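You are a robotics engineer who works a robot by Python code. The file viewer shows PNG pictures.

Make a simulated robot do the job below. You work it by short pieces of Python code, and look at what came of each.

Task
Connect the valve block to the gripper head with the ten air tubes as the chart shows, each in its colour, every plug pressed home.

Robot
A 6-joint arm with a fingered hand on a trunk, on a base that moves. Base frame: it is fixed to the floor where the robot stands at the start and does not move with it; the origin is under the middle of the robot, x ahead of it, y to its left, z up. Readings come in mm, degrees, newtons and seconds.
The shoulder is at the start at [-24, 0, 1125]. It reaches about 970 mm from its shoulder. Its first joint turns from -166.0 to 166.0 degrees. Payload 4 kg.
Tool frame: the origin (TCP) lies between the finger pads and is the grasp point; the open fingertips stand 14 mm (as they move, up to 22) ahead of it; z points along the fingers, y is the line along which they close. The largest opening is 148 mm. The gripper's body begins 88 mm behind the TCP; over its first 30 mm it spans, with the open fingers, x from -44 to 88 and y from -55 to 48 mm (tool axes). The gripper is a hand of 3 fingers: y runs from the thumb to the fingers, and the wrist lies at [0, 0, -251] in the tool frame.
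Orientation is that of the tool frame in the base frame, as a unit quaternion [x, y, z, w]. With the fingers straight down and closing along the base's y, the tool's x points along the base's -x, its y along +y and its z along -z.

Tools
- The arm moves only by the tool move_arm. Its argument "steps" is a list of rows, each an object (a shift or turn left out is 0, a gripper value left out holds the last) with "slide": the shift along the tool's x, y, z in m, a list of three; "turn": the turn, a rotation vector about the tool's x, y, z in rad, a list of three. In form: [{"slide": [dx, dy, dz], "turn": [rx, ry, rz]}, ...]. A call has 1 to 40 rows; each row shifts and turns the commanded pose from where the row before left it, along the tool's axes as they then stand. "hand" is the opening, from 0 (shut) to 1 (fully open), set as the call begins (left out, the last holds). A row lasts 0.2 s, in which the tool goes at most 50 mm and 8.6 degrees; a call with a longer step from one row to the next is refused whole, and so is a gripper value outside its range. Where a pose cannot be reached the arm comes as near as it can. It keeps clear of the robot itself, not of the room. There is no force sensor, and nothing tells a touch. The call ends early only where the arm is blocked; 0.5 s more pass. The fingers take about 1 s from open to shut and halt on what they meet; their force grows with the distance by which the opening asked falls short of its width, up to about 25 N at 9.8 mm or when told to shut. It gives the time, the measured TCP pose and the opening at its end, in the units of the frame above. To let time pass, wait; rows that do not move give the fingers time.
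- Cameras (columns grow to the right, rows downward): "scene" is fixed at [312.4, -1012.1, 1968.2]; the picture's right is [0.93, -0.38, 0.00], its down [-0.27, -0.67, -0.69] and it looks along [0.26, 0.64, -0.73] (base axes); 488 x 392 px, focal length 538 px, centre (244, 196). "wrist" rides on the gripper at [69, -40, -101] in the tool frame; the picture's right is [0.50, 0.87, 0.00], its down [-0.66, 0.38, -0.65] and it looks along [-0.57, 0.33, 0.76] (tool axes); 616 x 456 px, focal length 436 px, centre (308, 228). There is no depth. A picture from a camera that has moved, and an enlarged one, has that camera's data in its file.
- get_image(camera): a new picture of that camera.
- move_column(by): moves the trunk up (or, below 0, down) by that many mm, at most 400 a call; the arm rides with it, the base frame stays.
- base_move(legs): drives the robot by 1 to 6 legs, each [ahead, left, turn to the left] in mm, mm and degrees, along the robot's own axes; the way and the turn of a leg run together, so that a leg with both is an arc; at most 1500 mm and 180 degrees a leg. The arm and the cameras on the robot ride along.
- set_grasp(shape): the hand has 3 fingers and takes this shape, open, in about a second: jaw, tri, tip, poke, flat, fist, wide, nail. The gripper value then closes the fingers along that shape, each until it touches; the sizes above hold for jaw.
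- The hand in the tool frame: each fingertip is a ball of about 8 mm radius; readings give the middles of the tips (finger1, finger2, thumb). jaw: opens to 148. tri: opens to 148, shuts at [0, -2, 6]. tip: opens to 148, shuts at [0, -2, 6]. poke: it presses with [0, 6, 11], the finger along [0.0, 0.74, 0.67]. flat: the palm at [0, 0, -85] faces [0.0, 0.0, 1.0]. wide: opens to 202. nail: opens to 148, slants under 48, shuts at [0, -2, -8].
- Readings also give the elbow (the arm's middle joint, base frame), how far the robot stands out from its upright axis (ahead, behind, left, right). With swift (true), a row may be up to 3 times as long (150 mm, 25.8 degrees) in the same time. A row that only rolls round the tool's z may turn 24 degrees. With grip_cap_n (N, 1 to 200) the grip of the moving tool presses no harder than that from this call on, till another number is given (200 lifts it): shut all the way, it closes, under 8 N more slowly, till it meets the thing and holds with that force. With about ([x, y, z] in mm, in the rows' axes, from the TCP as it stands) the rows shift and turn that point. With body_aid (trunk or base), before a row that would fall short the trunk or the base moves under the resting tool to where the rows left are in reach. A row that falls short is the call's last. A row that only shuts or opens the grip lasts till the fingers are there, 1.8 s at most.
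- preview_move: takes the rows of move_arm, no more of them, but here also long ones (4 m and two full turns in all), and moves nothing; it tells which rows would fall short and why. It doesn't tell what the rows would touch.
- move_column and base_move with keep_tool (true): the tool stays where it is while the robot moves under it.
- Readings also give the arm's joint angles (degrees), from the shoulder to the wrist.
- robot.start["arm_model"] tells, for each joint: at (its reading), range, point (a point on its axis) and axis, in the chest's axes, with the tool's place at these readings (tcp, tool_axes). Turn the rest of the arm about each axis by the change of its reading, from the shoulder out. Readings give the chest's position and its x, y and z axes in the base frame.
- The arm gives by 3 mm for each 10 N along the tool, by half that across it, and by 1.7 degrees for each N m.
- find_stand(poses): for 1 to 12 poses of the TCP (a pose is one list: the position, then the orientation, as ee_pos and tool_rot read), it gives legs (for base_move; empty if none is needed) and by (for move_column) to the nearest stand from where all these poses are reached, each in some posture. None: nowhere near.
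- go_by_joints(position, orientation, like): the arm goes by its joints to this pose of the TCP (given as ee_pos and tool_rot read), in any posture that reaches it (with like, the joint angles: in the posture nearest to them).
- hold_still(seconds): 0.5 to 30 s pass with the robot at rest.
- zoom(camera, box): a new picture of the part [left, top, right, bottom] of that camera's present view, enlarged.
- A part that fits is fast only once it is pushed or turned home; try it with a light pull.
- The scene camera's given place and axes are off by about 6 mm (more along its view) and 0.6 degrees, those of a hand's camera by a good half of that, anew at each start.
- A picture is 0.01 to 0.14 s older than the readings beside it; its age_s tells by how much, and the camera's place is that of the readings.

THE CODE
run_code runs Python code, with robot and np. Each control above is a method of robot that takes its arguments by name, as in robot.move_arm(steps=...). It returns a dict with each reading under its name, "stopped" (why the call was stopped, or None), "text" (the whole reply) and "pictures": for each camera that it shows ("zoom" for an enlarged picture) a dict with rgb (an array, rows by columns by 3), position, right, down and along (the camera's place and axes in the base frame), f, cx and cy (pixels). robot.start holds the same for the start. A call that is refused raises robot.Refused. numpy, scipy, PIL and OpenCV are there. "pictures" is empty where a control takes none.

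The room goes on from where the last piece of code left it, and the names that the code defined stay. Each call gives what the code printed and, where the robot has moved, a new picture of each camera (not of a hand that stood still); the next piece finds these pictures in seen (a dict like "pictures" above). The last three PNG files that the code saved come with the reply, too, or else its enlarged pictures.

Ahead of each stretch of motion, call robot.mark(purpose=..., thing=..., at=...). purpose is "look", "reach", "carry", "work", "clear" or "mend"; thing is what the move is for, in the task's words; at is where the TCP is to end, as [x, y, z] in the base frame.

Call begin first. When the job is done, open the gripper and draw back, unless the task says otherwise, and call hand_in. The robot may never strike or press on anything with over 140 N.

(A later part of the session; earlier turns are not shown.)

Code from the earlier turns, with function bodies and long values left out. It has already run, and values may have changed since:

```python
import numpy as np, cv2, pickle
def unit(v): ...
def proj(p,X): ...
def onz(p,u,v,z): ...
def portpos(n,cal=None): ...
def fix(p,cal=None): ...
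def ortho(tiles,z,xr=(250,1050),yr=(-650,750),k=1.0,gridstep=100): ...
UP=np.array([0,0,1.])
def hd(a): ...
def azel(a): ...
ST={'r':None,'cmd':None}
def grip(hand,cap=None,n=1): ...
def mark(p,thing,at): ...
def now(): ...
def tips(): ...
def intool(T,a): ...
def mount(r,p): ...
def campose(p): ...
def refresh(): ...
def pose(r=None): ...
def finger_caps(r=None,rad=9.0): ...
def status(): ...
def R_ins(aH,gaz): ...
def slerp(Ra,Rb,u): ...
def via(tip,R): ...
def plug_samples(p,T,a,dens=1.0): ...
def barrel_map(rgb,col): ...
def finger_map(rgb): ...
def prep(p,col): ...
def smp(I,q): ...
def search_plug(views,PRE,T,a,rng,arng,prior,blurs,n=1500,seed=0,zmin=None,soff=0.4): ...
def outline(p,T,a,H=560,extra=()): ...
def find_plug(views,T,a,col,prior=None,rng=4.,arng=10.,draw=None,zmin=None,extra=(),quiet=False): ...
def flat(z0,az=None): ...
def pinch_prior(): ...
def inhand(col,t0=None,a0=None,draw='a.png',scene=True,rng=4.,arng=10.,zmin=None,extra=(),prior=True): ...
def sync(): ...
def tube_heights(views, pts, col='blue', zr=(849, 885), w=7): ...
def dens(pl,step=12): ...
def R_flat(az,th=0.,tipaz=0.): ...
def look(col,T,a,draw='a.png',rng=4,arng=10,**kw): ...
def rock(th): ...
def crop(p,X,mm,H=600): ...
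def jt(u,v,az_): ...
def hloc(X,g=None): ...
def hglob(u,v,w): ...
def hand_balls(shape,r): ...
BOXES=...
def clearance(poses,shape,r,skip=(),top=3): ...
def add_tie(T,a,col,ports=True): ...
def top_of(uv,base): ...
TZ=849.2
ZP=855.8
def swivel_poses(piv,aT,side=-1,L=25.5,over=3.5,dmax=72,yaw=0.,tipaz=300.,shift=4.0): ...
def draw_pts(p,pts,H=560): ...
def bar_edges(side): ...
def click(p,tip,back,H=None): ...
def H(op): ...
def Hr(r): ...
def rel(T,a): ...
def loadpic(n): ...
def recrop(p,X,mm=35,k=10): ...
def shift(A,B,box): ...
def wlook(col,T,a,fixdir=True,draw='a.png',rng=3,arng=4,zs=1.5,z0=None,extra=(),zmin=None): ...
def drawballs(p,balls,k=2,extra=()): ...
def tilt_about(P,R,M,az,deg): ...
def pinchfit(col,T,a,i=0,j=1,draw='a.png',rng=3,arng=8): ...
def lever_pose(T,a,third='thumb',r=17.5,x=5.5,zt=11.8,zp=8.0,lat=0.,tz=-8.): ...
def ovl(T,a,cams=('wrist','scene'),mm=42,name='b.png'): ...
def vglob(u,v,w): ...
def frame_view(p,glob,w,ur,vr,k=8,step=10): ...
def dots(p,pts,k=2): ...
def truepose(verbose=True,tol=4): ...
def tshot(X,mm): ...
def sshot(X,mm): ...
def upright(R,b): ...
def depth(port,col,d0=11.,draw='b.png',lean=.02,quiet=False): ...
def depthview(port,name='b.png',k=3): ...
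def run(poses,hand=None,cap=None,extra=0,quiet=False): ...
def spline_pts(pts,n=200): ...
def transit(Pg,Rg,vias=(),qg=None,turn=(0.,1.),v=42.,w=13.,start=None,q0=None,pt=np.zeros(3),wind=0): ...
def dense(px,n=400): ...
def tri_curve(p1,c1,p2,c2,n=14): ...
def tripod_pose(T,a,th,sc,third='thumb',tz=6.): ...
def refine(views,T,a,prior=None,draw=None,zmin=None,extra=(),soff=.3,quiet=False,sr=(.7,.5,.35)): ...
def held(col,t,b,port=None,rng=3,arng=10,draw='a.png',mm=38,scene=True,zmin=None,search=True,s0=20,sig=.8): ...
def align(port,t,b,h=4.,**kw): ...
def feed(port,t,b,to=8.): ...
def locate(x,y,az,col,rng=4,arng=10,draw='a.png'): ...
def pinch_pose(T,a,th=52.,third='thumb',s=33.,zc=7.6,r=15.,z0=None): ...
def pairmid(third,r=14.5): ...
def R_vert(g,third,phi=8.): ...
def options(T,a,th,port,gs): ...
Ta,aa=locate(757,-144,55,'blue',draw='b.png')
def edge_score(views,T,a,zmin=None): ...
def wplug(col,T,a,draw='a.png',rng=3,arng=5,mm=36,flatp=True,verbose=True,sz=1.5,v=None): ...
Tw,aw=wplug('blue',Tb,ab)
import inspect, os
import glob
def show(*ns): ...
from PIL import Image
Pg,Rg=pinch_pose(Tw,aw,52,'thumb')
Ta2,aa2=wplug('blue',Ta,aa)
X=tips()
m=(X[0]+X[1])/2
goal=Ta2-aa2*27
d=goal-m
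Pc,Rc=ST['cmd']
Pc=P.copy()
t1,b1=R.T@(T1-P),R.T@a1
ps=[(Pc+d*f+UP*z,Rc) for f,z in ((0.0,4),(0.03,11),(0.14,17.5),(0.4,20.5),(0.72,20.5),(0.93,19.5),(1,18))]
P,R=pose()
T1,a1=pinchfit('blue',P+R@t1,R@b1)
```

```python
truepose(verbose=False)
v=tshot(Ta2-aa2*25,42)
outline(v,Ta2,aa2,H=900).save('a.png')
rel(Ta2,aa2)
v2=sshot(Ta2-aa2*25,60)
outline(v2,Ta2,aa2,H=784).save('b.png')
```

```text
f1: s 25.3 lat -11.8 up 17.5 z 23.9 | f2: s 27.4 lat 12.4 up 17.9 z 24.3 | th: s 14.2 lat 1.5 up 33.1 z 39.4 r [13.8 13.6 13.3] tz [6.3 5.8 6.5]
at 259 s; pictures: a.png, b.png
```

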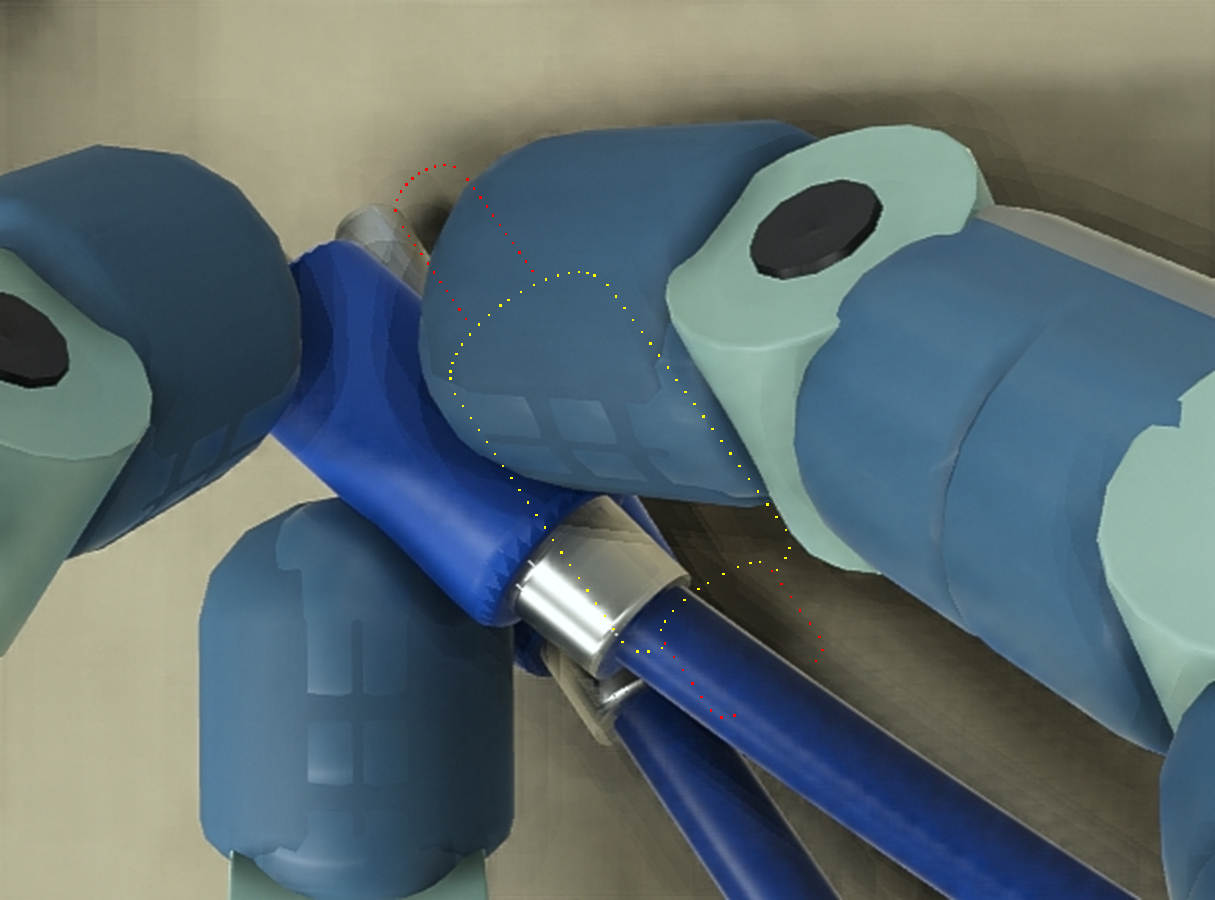

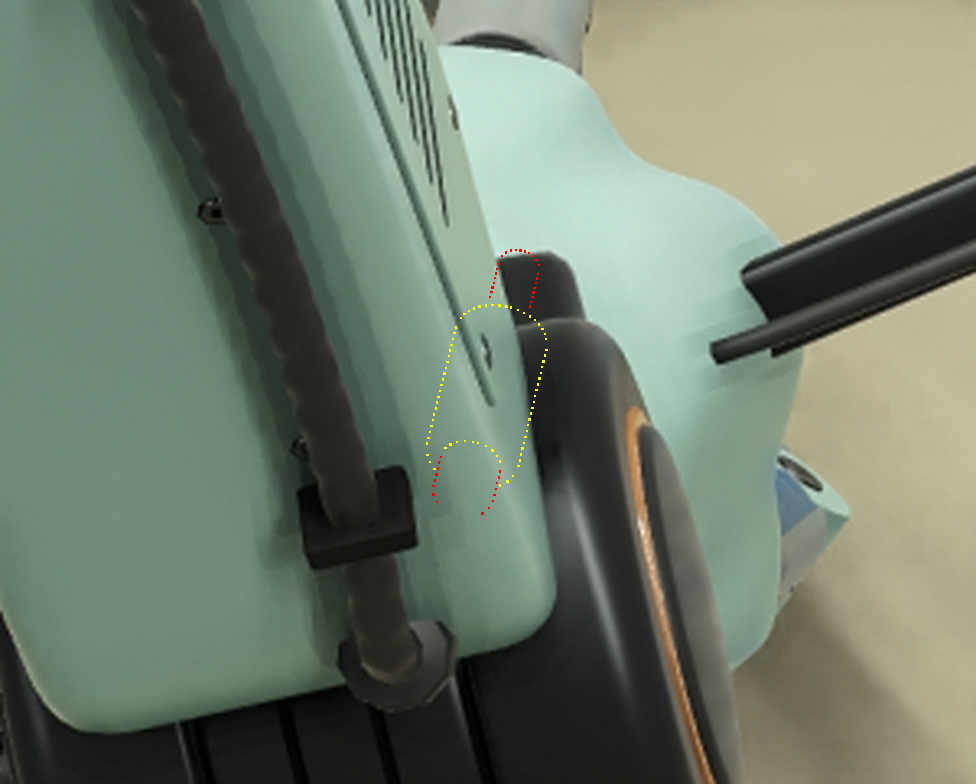

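```python
show('outline','plug_samples')
k=900/v['rgb'].shape[0]
for z in (0,3,6):
    A=onz(v,372/k,232/k,ZP-1) if True else None
    B=onz(v,655/k,712/k,ZP+z)
    print(z,A,B,np.linalg.norm(A-B),azel(unit(A-B)))
im=Image.fromarray(v['rgb']).resize((int(v['rgb'].shape[1]*k),900),Image.LANCZOS); im.crop((250,150,850,850)).resize((900,1050),Image.LANCZOS).save('a.png')
```

```text
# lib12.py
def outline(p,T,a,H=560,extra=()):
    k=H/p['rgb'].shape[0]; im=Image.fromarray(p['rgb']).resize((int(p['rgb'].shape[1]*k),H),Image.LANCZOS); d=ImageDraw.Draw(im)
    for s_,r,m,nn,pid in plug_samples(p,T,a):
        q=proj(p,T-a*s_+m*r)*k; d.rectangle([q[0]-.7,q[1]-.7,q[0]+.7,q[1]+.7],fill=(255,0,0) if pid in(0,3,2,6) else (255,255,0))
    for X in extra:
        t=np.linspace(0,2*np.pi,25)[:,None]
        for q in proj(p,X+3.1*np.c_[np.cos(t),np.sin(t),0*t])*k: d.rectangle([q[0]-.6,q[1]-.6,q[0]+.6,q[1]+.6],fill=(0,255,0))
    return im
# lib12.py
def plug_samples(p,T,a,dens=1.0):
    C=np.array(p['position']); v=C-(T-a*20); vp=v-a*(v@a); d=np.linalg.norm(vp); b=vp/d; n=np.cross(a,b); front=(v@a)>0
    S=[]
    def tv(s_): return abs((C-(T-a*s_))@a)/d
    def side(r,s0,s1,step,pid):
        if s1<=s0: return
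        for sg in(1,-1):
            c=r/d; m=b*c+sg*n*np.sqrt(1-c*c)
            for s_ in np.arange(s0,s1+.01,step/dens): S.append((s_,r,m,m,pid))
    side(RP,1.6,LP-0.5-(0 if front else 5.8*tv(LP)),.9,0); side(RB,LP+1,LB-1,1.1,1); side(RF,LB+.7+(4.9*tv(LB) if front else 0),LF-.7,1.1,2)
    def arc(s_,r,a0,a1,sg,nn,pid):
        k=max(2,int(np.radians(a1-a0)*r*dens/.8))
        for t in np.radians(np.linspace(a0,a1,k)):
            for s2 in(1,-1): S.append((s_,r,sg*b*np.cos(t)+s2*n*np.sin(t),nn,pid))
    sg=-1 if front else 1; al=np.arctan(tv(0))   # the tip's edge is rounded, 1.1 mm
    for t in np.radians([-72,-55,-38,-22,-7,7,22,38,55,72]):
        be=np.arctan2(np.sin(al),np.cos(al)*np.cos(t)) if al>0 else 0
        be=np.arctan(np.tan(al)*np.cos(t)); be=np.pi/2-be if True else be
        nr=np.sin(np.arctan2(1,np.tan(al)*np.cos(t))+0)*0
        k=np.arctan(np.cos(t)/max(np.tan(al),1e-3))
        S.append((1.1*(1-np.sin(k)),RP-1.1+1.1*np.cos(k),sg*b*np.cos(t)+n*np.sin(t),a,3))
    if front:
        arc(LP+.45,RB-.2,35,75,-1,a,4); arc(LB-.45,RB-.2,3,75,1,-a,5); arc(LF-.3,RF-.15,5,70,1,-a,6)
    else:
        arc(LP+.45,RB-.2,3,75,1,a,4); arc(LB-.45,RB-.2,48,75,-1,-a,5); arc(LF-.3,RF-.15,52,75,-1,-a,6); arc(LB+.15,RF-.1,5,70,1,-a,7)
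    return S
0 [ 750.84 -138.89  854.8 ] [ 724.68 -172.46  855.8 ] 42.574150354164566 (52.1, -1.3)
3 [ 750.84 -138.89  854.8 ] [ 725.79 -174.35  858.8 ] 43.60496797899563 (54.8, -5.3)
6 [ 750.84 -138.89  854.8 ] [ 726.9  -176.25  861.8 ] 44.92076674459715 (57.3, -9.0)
at 259 s; pictures: a.png
```

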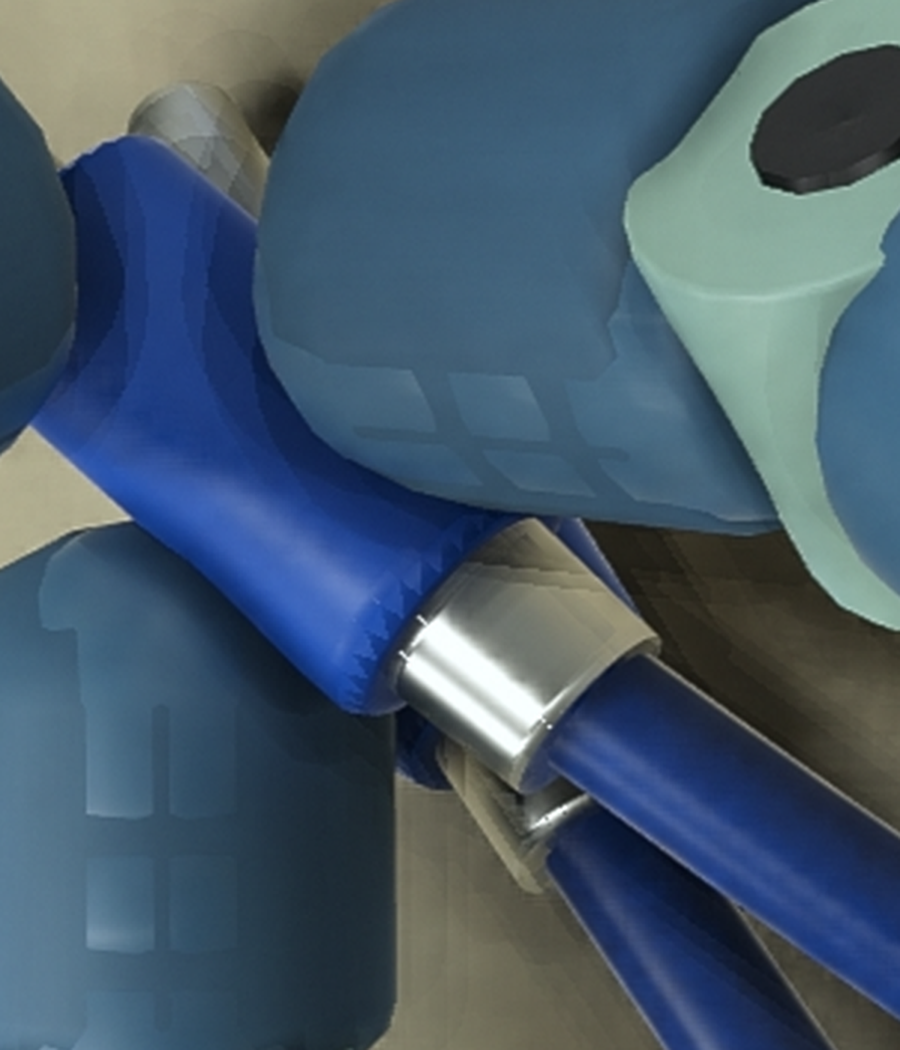

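```python
def masked(v,T,a,grow=1.0):
    """paint a plug (and the start of its tube) in the fingers' colour"""
    o=dict(v); im=v['rgb'].copy(); fm=finger_map(v['rgb'])>.8; col=np.median(v['rgb'][fm],axis=0)
    t=np.linspace(0,2*np.pi,24)[:,None]; e1=unit(np.cross(a,[.3,.5,.8])); e2=np.cross(a,e1); ring=np.cos(t)*e1+np.sin(t)*e2
    for s0,s1,r in ((0,14,3),(14,38,6.5),(38,45,4.2),(45,75,3.2)):
        uv=np.vstack([proj(v,T-a*s+ring*(r+grow*.3)) for s in (s0,s1)]); cv2.fillConvexPoly(im,cv2.convexHull(np.round(uv-.5).astype(np.int32)),[int(c) for c in col])
    o['rgb']=im; return o
vm=masked(v,T1,a1)
A=np.array([751.6,-138.0,855.0]); aA=unit(A-np.array([725.0,-173.5,857.]))
Ta3,aa3=refine([vm],A,aA,prior=lambda t,aa:[(t[2]-14*aa[2]-855.4)/.7,aa[2]/.05],sr=(1.2,.9,.6,.4))
outline(v,Ta3,aa3,H=900).save('a.png'); rel(Ta3,aa3); print(T1,azel(a1))
```

```text
refined [ 751.51 -137.99  854.98] (51.9, -1.6) n 29 inl 20 med 0.074 off [0. 0.] sd [0.27 0.62 0.8 ]
f1: s 27.0 lat -19.6 up 17.4 z 23.9 | f2: s 30.7 lat 4.4 up 17.7 z 24.3 | th: s 16.9 lat -5.6 up 33.1 z 39.4 r [13.8 13.6 13.3] tz [6.3 5.8 6.5]
[ 752.22 -137.05  876.29] (66.1, 11.5)
at 259 s; pictures: a.png
```

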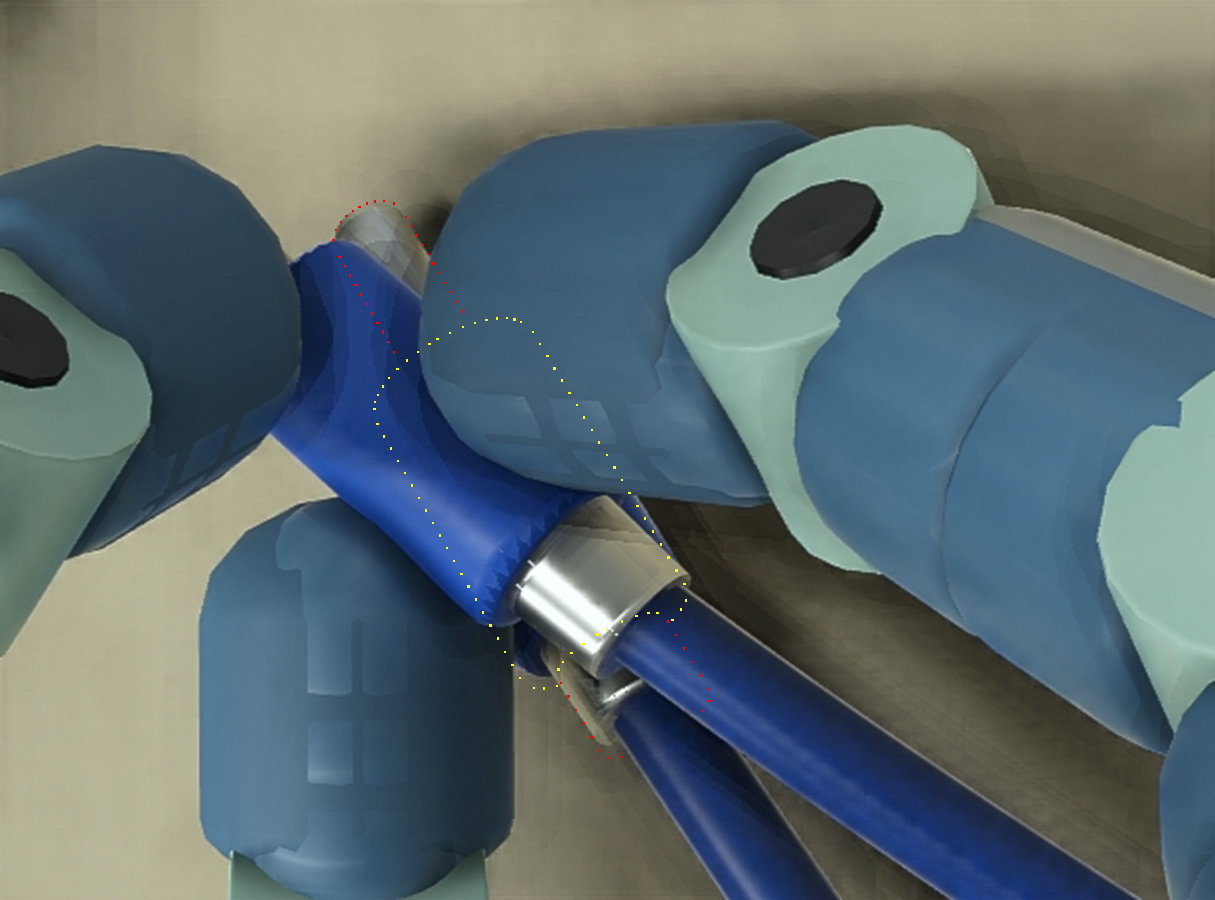

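```python
P,R=pose(); X=tips(); m=(X[0]+X[1])/2
goal=Ta3-aa3*28+hd(azel(aa3)[0]+90)*.4; d=goal-m; d[2]=0; print(d,m[2]-TZ)
Pc,Rc=P.copy(),ST['cmd'][1]; ST['cmd']=(P,R)
ps=[]
for f,z,tl in ((.55,2,1),(1,1.5,3),(1,-2,5),(1,-5.5,7),(1,-9,8),(1,-12,8)):
    P2,R2=tilt_about(Pc,Rc,m,60,tl); ps.append((P2+d*f+UP*z,R2))
print(np.degrees(np.arccos(-ps[-1][1][2,2])), clearance(ps,'jaw',14))
mark('work','blue tube plug (9-D): seat it in the fingers',ps[-1][0])
t1,b1=R.T@(T1-P),R.T@a1
run(ps,extra=1)
rel(Ta3,aa3)
X=tips(); m=(X[0]+X[1])/2; a_=hd(62); T_=m+a_*31; T_[2]=TZ+19
T1,a1=pinchfit('blue',T_,a_,rng=4,arng=12)
```

```text
[-6.1   5.23  0.  ] 24.094523049318923
59.99982318349823 [('plate', (49.0, 'f22', 5)), ('vtab', (57.1, 'th0', 5)), ('vbase', (57.4, 'th0', 1))]
t 261.3 P [ 733.11 -162.67  871.54] dP [ 0.29 -1.18  1.68] dR [ 0.34 -0.56  0.39] w 11.1 tips [[12.2, 7.5, 5.8], [-10.5, 1.9, 5.3], [-0.3, -13.3, 6.5]] q [ 22.  45.   0. 119. 106.  60.  11.]
f1: s 27.9 lat -12.7 up 6.5 z 13.0 | f2: s 28.9 lat 10.1 up 11.5 z 18.0 | th: s 19.4 lat 1.3 up 24.4 z 30.7 r [14.3 10.7 13.3] tz [5.8 5.3 6.5]
plug [ 747.66 -133.53  870.54] (67.0, 2.4) scores [13.68 13.67 13.65] spread [0.01 0.04] off [-0.  0.]
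pinch s 30.3 h 4.6 gap 23.4 phi 32.5 tip [ -1.98 -15.11  28.81]
at 263 s; pictures: scene, wrist, a.png
```

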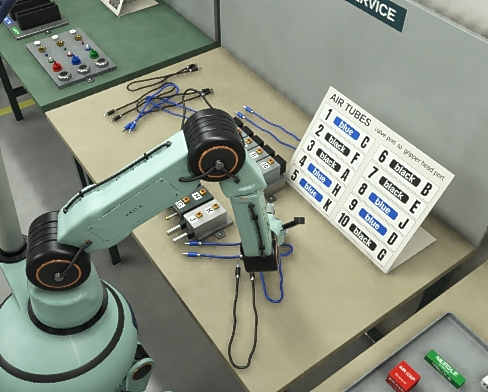

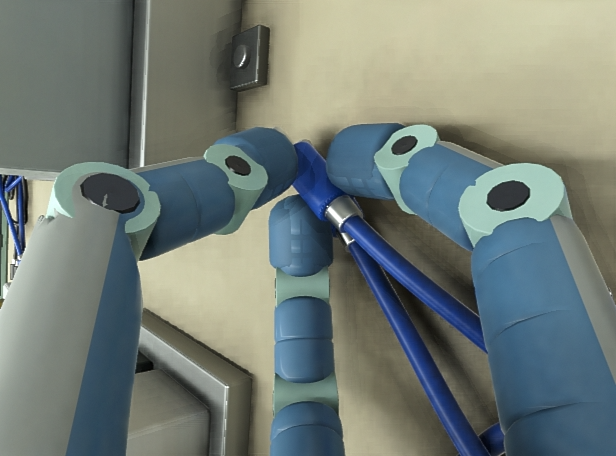

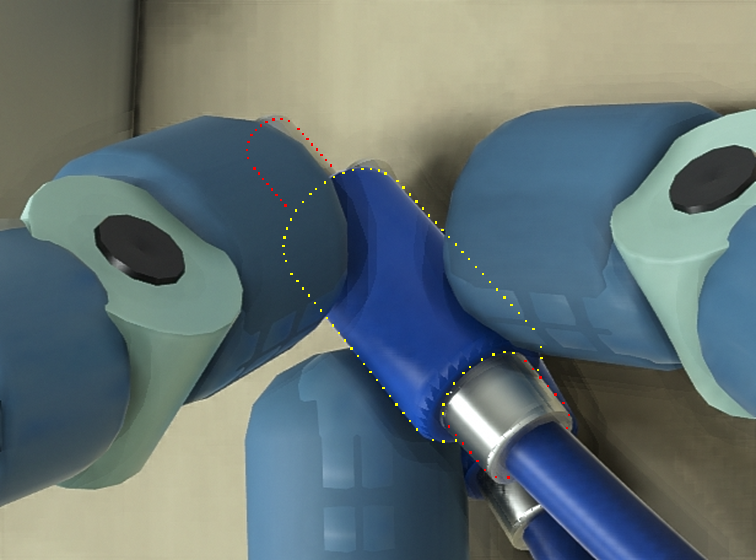

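```python
truepose(verbose=False)
v=tshot(Ta3-aa3*25+UP*6,36)
Image.fromarray(v['rgb']).resize((1232,912),Image.LANCZOS).save('c.png')
outline(v,Ta3,aa3,H=900).save('b.png')
Th,ah=wplug('blue',T1-UP*2,a1,flatp=False,sz=4,v=v,rng=4,arng=8)
```

```text
[(43.0, 1.4), (43.0, 1.4), (43.0, 1.4), (42.9, 1.3), (42.9, 1.3)]
plug [ 747.9  -132.83  870.67] (66.0, 4.1) offset [-0.13  0.9   1.36]
f1: s 33.3 lat -10.8 up -2.6 z 16.4 | f2: s 28.2 lat 11.6 up 2.1 z 21.5 | th: s 20.0 lat 0.5 up 14.2 z 34.2 r [14.3 10.7 13.3] tz [5.8 5.3 6.5]
at 263 s; pictures: c.png, b.png, a.png
```

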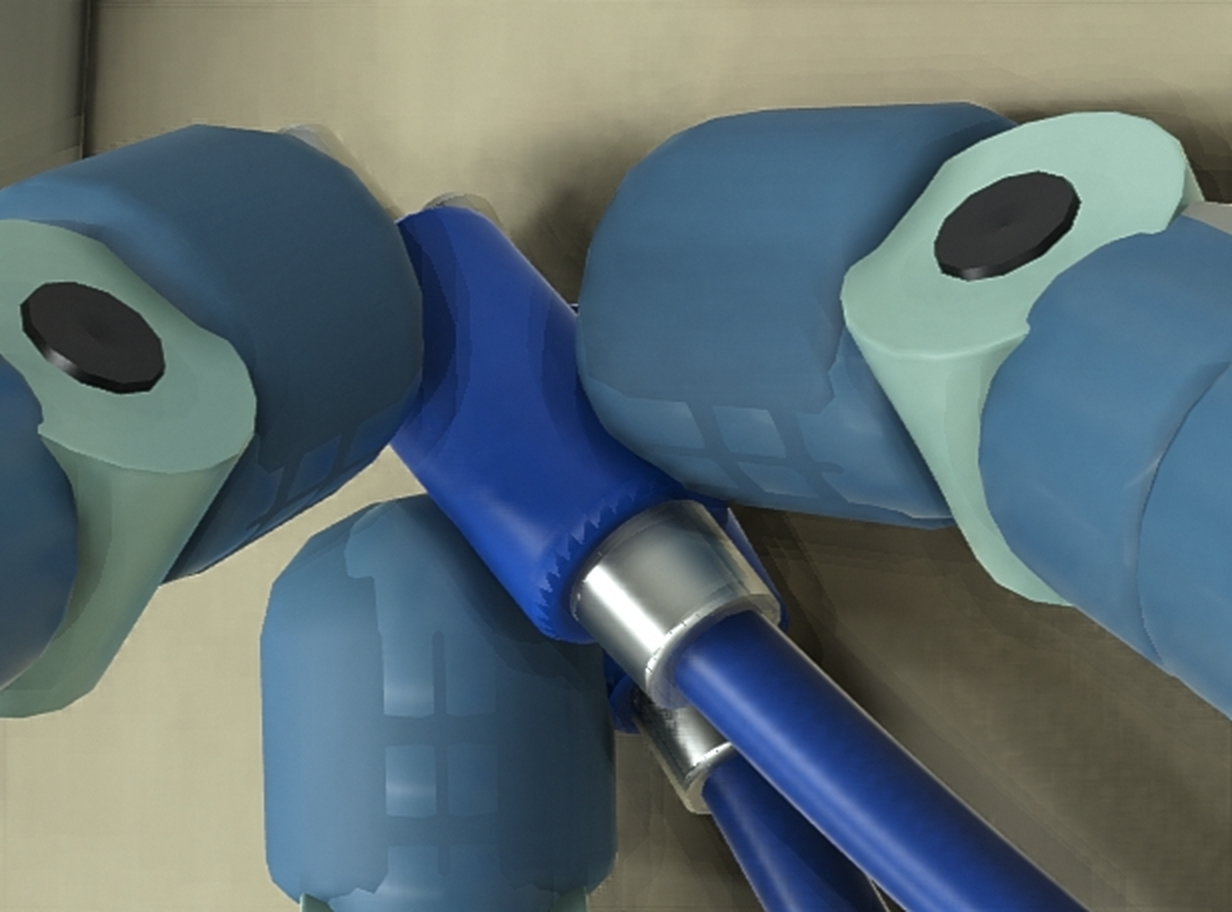

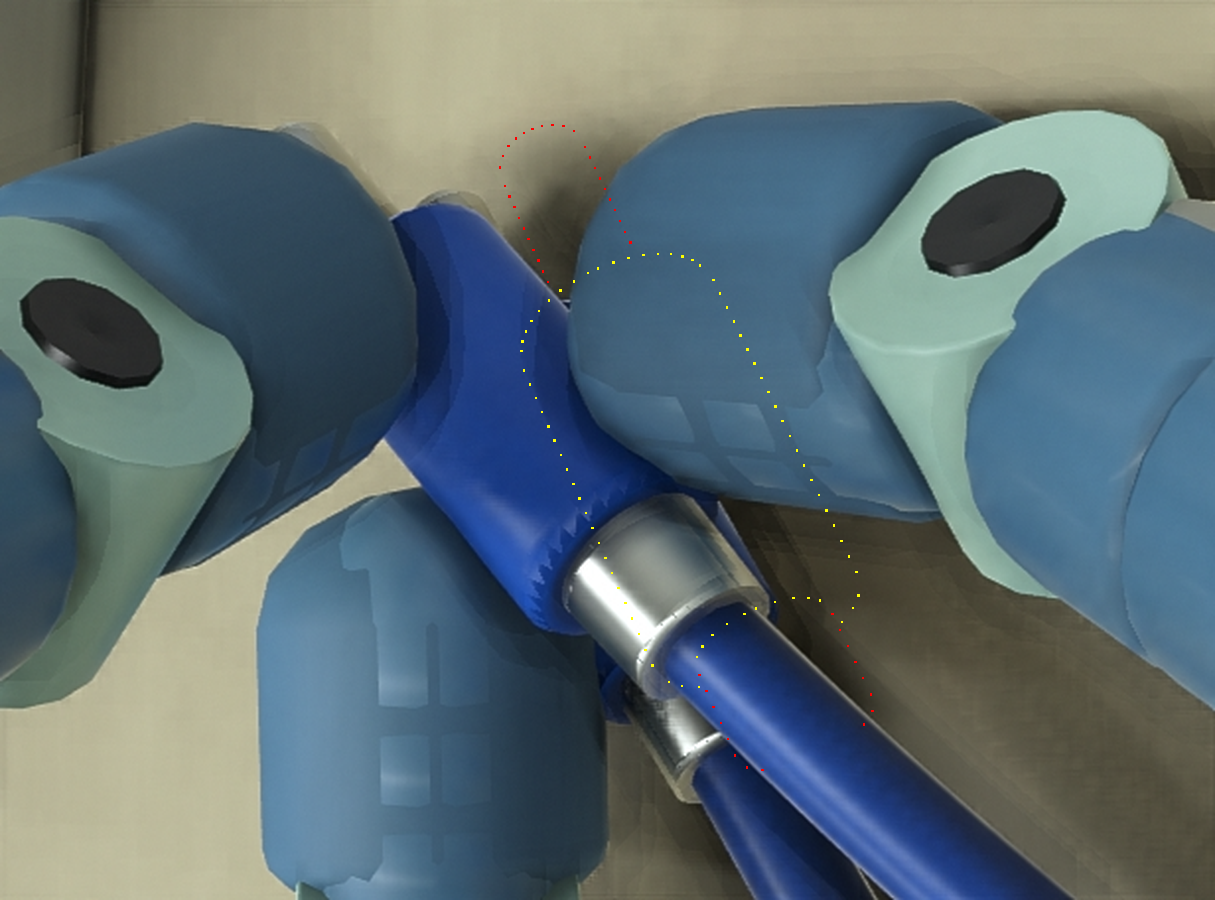

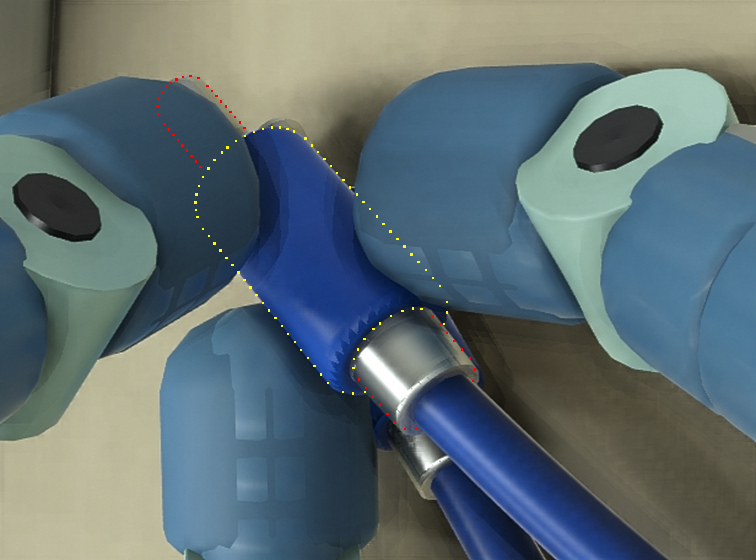

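```python
show('refresh','campose')
w=robot.get_image(camera='wrist'); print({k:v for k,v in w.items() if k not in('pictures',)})
print(campose(w['pictures']['wrist'])[0], ST['r']['ee_pos'], ST['cmd'][0]); print(truepose()[0])
```

```text
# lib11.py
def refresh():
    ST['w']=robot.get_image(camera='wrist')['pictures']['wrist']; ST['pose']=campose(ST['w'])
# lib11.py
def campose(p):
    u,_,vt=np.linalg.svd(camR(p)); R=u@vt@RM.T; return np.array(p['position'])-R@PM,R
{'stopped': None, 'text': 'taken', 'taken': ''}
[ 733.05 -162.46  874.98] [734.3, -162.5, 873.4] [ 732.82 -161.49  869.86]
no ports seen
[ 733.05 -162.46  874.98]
at 263 s; pictures: none, as the robot has not moved
```

```python
vm=masked(v,Th,ah); k=912/v['rgb'].shape[0]
for z in (-2,0,2,4):
    A=onz(v,462/k,218/k,ZP-1+z); B=onz(v,738/k,778/k,ZP+z); aA=unit(A-B)
    T_,a_=refine([vm],A,aA,prior=lambda t,aa:[(t[2]-25*aa[2]-ZP-z)/.1,aa[2]/.04],sr=(1.2,.9,.6,.4))
    print(z,round(np.linalg.norm(A-B),1),round(edge_score([vm],T_,a_),1)); rel(T_,a_)
    d=Th-ah*30-T_; print('   held s30: s',round(-d@a_,1),'lat',round(d@hd(azel(a_)[0]+90),1),'up',round(d[2]+(-d@a_)*a_[2],1))
    if z==0: outline(v,T_,a_,H=900).save('a.png')
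    if z==2: outline(v,T_,a_,H=900).save('b.png')
```

```text
refined [ 746.64 -131.41  854.1 ] (52.2, 0.7) n 16 inl 13 med 0.059 off [0. 0.] sd [0.19 0.33 0.1 ]
-2 45.8 5.9
f1: s 29.7 lat -20.2 up 11.9 z 16.4 | f2: s 30.4 lat 2.6 up 17.0 z 21.5 | th: s 20.5 lat -6.4 up 29.6 z 34.2 r [14.3 10.7 13.3] tz [5.8 5.3 6.5]
   held s30: s 29.2 lat -9.0 up 14.8
refined [ 747.17 -133.04  856.02] (52.7, 0.5) n 16 inl 10 med 0.097 off [0. 0.] sd [0.33 0.58 0.1 ]
0 45.0 5.6
f1: s 29.0 lat -18.5 up 9.9 z 16.4 | f2: s 29.5 lat 4.3 up 15.0 z 21.5 | th: s 19.7 lat -4.8 up 27.6 z 34.2 r [14.3 10.7 13.3] tz [5.8 5.3 6.5]
   held s30: s 28.4 lat -7.4 up 12.7
refined [ 747.34 -134.28  857.99] (53.7, 0.4) n 17 inl 15 med 0.064 off [0. 0.] sd [0.31 0.55 0.1 ]
2 44.1 5.4
f1: s 28.4 lat -17.1 up 7.8 z 16.4 | f2: s 28.5 lat 5.7 up 13.0 z 21.5 | th: s 18.9 lat -3.5 up 25.6 z 34.2 r [14.3 10.7 13.3] tz [5.8 5.3 6.5]
   held s30: s 27.7 lat -6.0 up 10.7
refined [ 748.18 -136.28  859.81] (53.7, 0.0) n 19 inl 13 med 0.07 off [0. 0.] sd [0.22 0.35 0.1 ]
4 43.3 5.0
f1: s 27.3 lat -15.3 up 5.8 z 16.4 | f2: s 27.5 lat 7.5 up 10.9 z 21.5 | th: s 18.0 lat -1.7 up 23.6 z 34.2 r [14.3 10.7 13.3] tz [5.8 5.3 6.5]
   held s30: s 26.6 lat -4.1 up 8.7
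at 263 s; pictures: a.png, b.png
```

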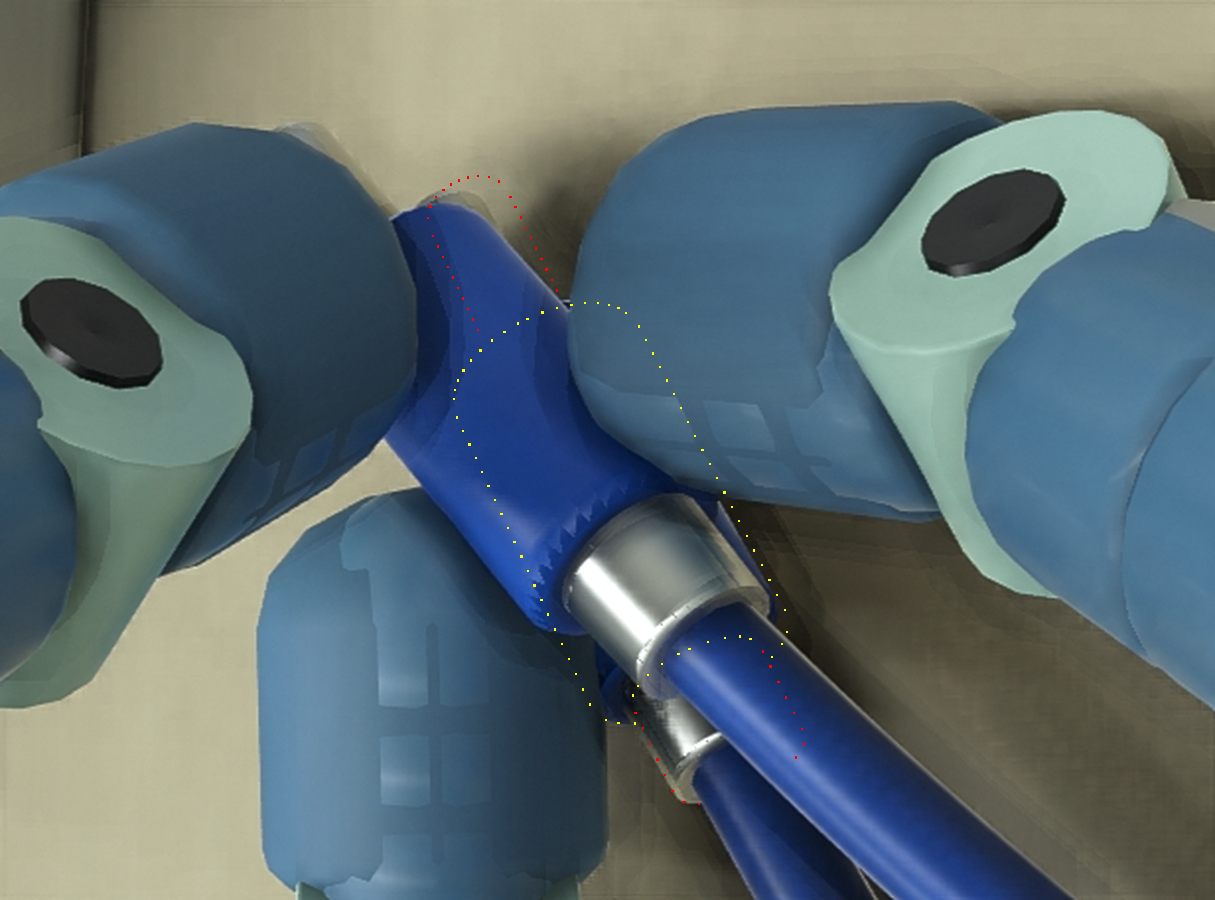

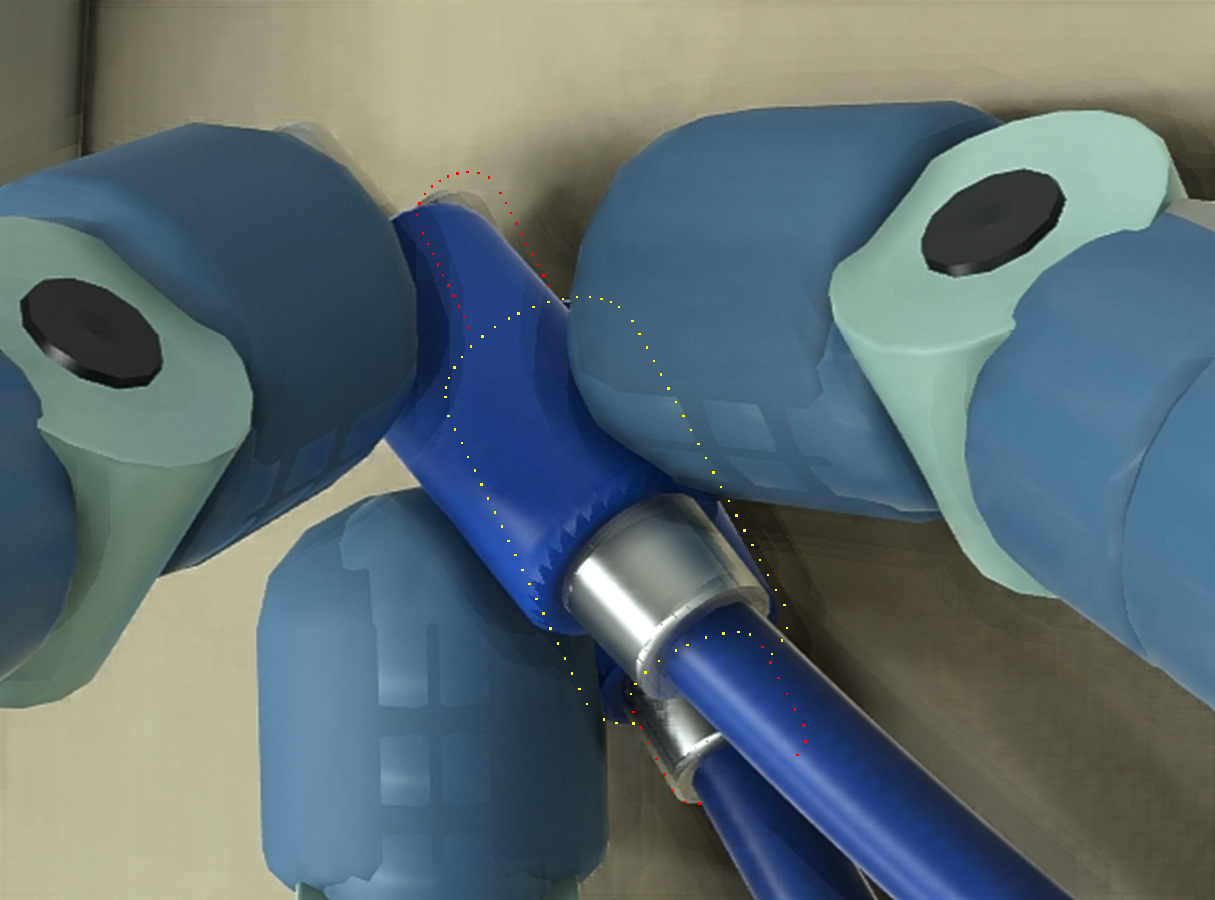

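```python
for b in BOXES: print(b)
print(vglob(-57.5,-126.3,93), portpos('9'), portpos('10'), portpos('7'), portpos('5'), portpos('D'), portpos('K'))
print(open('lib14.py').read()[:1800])
w=robot.get_image(camera='wrist')['pictures']['wrist']; Image.fromarray(w['rgb']).resize((1232,912),Image.LANCZOS).save('a.png')
print(os.listdir('pics')[:10],len(os.listdir('pics')))
```

```text
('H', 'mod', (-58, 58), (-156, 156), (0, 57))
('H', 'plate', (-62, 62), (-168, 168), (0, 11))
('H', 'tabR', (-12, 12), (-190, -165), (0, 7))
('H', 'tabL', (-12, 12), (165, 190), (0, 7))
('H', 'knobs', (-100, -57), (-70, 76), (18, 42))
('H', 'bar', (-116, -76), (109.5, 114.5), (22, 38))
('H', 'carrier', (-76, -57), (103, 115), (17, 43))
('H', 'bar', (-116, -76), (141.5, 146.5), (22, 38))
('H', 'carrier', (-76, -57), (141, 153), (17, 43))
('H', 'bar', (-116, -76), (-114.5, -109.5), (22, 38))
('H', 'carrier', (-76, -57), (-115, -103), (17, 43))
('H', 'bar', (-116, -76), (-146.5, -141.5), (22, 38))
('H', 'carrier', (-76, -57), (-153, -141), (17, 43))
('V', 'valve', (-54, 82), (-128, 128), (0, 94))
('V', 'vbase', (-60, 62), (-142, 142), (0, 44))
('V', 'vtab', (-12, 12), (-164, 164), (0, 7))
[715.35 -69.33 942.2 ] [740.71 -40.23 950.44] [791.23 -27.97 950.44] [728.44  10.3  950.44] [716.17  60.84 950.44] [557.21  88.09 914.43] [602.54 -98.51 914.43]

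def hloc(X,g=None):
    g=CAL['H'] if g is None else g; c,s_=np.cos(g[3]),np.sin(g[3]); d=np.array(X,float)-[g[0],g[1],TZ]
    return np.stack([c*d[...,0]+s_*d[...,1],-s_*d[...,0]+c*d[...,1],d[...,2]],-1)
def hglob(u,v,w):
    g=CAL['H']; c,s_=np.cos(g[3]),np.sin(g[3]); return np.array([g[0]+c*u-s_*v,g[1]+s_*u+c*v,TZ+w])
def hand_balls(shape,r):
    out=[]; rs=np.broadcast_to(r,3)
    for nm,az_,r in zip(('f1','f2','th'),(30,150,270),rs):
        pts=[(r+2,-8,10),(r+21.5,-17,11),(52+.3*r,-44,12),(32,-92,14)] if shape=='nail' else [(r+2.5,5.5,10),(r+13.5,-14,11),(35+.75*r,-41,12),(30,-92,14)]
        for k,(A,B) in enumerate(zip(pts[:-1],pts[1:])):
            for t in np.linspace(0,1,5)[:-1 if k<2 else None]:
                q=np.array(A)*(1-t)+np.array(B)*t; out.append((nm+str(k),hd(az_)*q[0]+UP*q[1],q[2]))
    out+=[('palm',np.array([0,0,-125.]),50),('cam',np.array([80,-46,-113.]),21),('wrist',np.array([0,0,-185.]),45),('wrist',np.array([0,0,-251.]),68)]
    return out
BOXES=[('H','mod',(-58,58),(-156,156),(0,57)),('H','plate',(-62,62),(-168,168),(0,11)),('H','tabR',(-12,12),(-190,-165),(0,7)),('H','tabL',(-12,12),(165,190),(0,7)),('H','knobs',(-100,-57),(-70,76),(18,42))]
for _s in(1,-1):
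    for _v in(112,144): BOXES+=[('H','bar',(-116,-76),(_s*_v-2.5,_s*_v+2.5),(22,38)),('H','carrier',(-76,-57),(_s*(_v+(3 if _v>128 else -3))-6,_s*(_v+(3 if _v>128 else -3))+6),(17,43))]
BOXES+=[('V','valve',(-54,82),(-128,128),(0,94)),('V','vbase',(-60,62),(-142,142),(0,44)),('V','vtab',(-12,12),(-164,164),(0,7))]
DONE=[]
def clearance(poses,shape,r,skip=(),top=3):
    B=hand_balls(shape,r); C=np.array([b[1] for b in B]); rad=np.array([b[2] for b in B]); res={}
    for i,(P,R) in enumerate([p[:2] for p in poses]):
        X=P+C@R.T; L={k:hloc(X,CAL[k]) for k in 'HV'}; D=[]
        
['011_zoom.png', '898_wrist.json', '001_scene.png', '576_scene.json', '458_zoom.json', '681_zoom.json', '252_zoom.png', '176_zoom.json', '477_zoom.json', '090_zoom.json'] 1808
at 263 s; pictures: a.png
```

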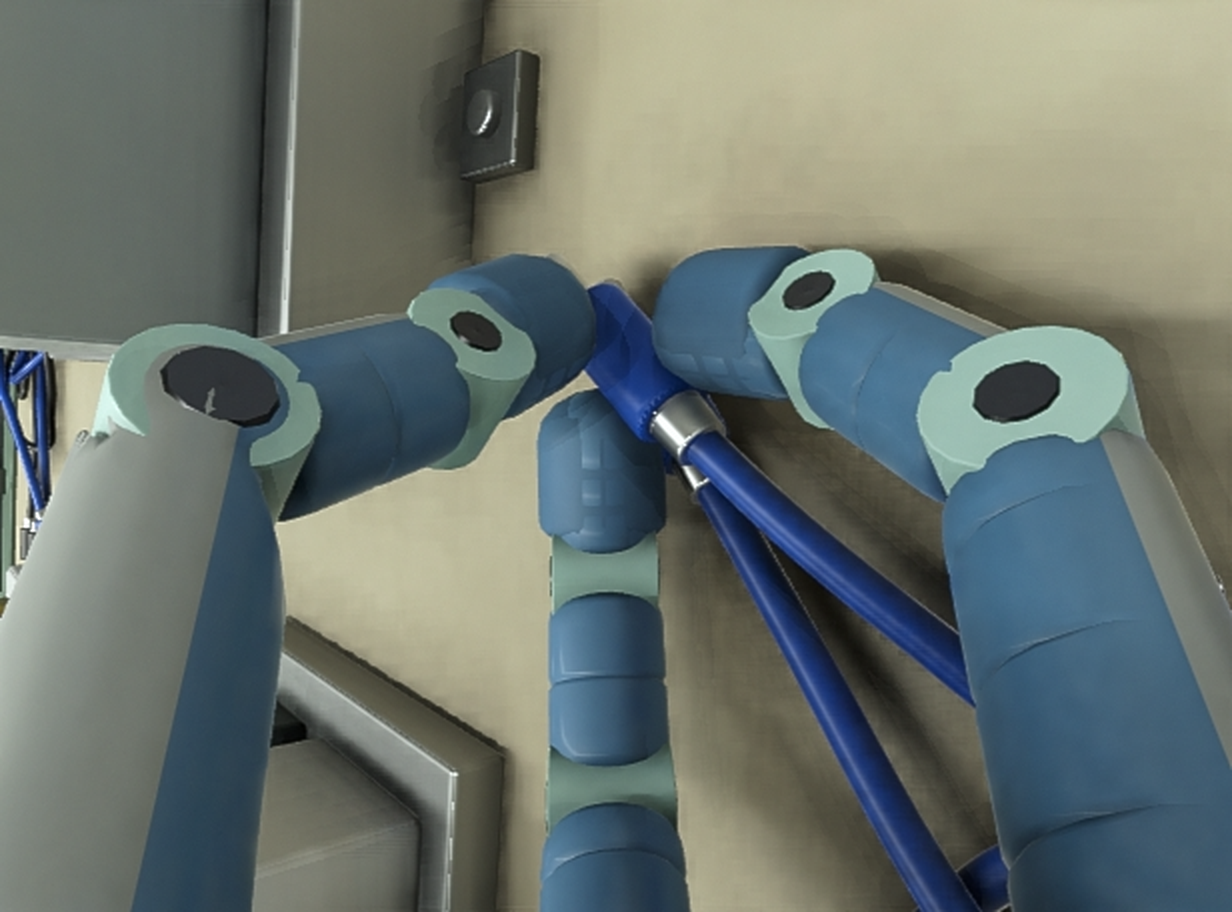

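```python
import json
fs=sorted(glob.glob('pics/*.png'),key=lambda f:int(os.path.basename(f).split('_')[0]))
print(len(fs)); sel=fs[-100:-28]
from PIL import ImageDraw
W=Image.new('RGB',(9*170,8*130))
for i,f in enumerate(sel):
    im=Image.open(f).resize((170,130)); d=ImageDraw.Draw(im); d.text((2,2),os.path.basename(f)[:8],fill=(255,0,0)); W.paste(im,(i%9*170,i//9*130))
W.save('a.png')
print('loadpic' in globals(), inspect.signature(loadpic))
```

```text
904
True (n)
at 263 s; pictures: a.png
```

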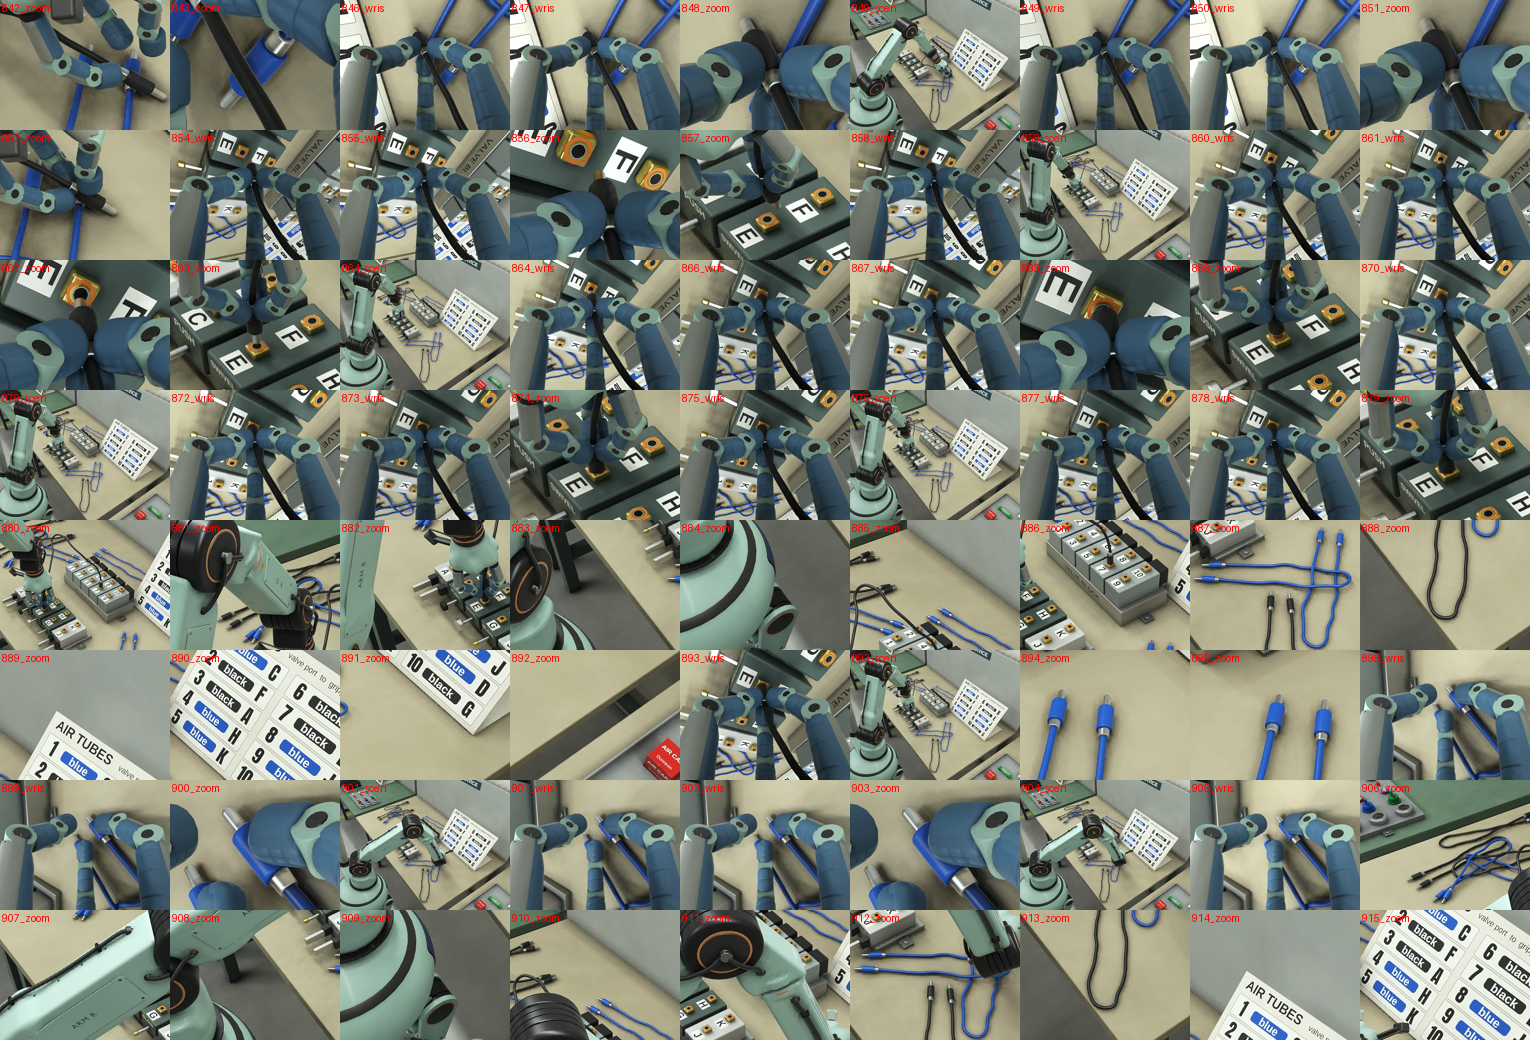

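```python
old=[]
for n in range(881,893):
    try: old.append(loadpic(n))
    except Exception as e: print(n,e)
print(old[0].keys())
old=[fix(p) for p in old]
ortho(old,ZP,(400,950),(-620,60),1.7,50).save('a.png')
Image.fromarray(old[6]['rgb']).resize((1464,1176),Image.LANCZOS).save('b.png')
```

```text
881 [Errno 2] No such file or directory: 'pics/881.json'
882 [Errno 2] No such file or directory: 'pics/882.json'
883 [Errno 2] No such file or directory: 'pics/883.json'
884 [Errno 2] No such file or directory: 'pics/884.json'
885 [Errno 2] No such file or directory: 'pics/885.json'
886 [Errno 2] No such file or directory: 'pics/886.json'
887 [Errno 2] No such file or directory: 'pics/887.json'
888 [Errno 2] No such file or directory: 'pics/888.json'
889 [Errno 2] No such file or directory: 'pics/889.json'
890 [Errno 2] No such file or directory: 'pics/890.json'
891 [Errno 2] No such file or directory: 'pics/891.json'
892 [Errno 2] No such file or directory: 'pics/892.json'
Traceback (most recent call last):
  File "code162", line 5, in <module>
    print(old[0].keys())
          ~~~^^^
IndexError: list index out of range
at 263 s; pictures: none, as the robot has not moved
```

```python
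old=[loadpic('%d_zoom'%n) for n in range(881,893)]
print(old[0].keys())
ortho(old,ZP,(400,950),(-620,60),1.7,50).save('a.png')
Image.fromarray(old[6]['rgb']).resize((1464,1176),Image.LANCZOS).save('b.png')
```

```text
dict_keys(['position', 'right', 'down', 'along', 'f', 'cx', 'cy', 'age_s', 'rgb'])
at 263 s; pictures: a.png, b.png
```

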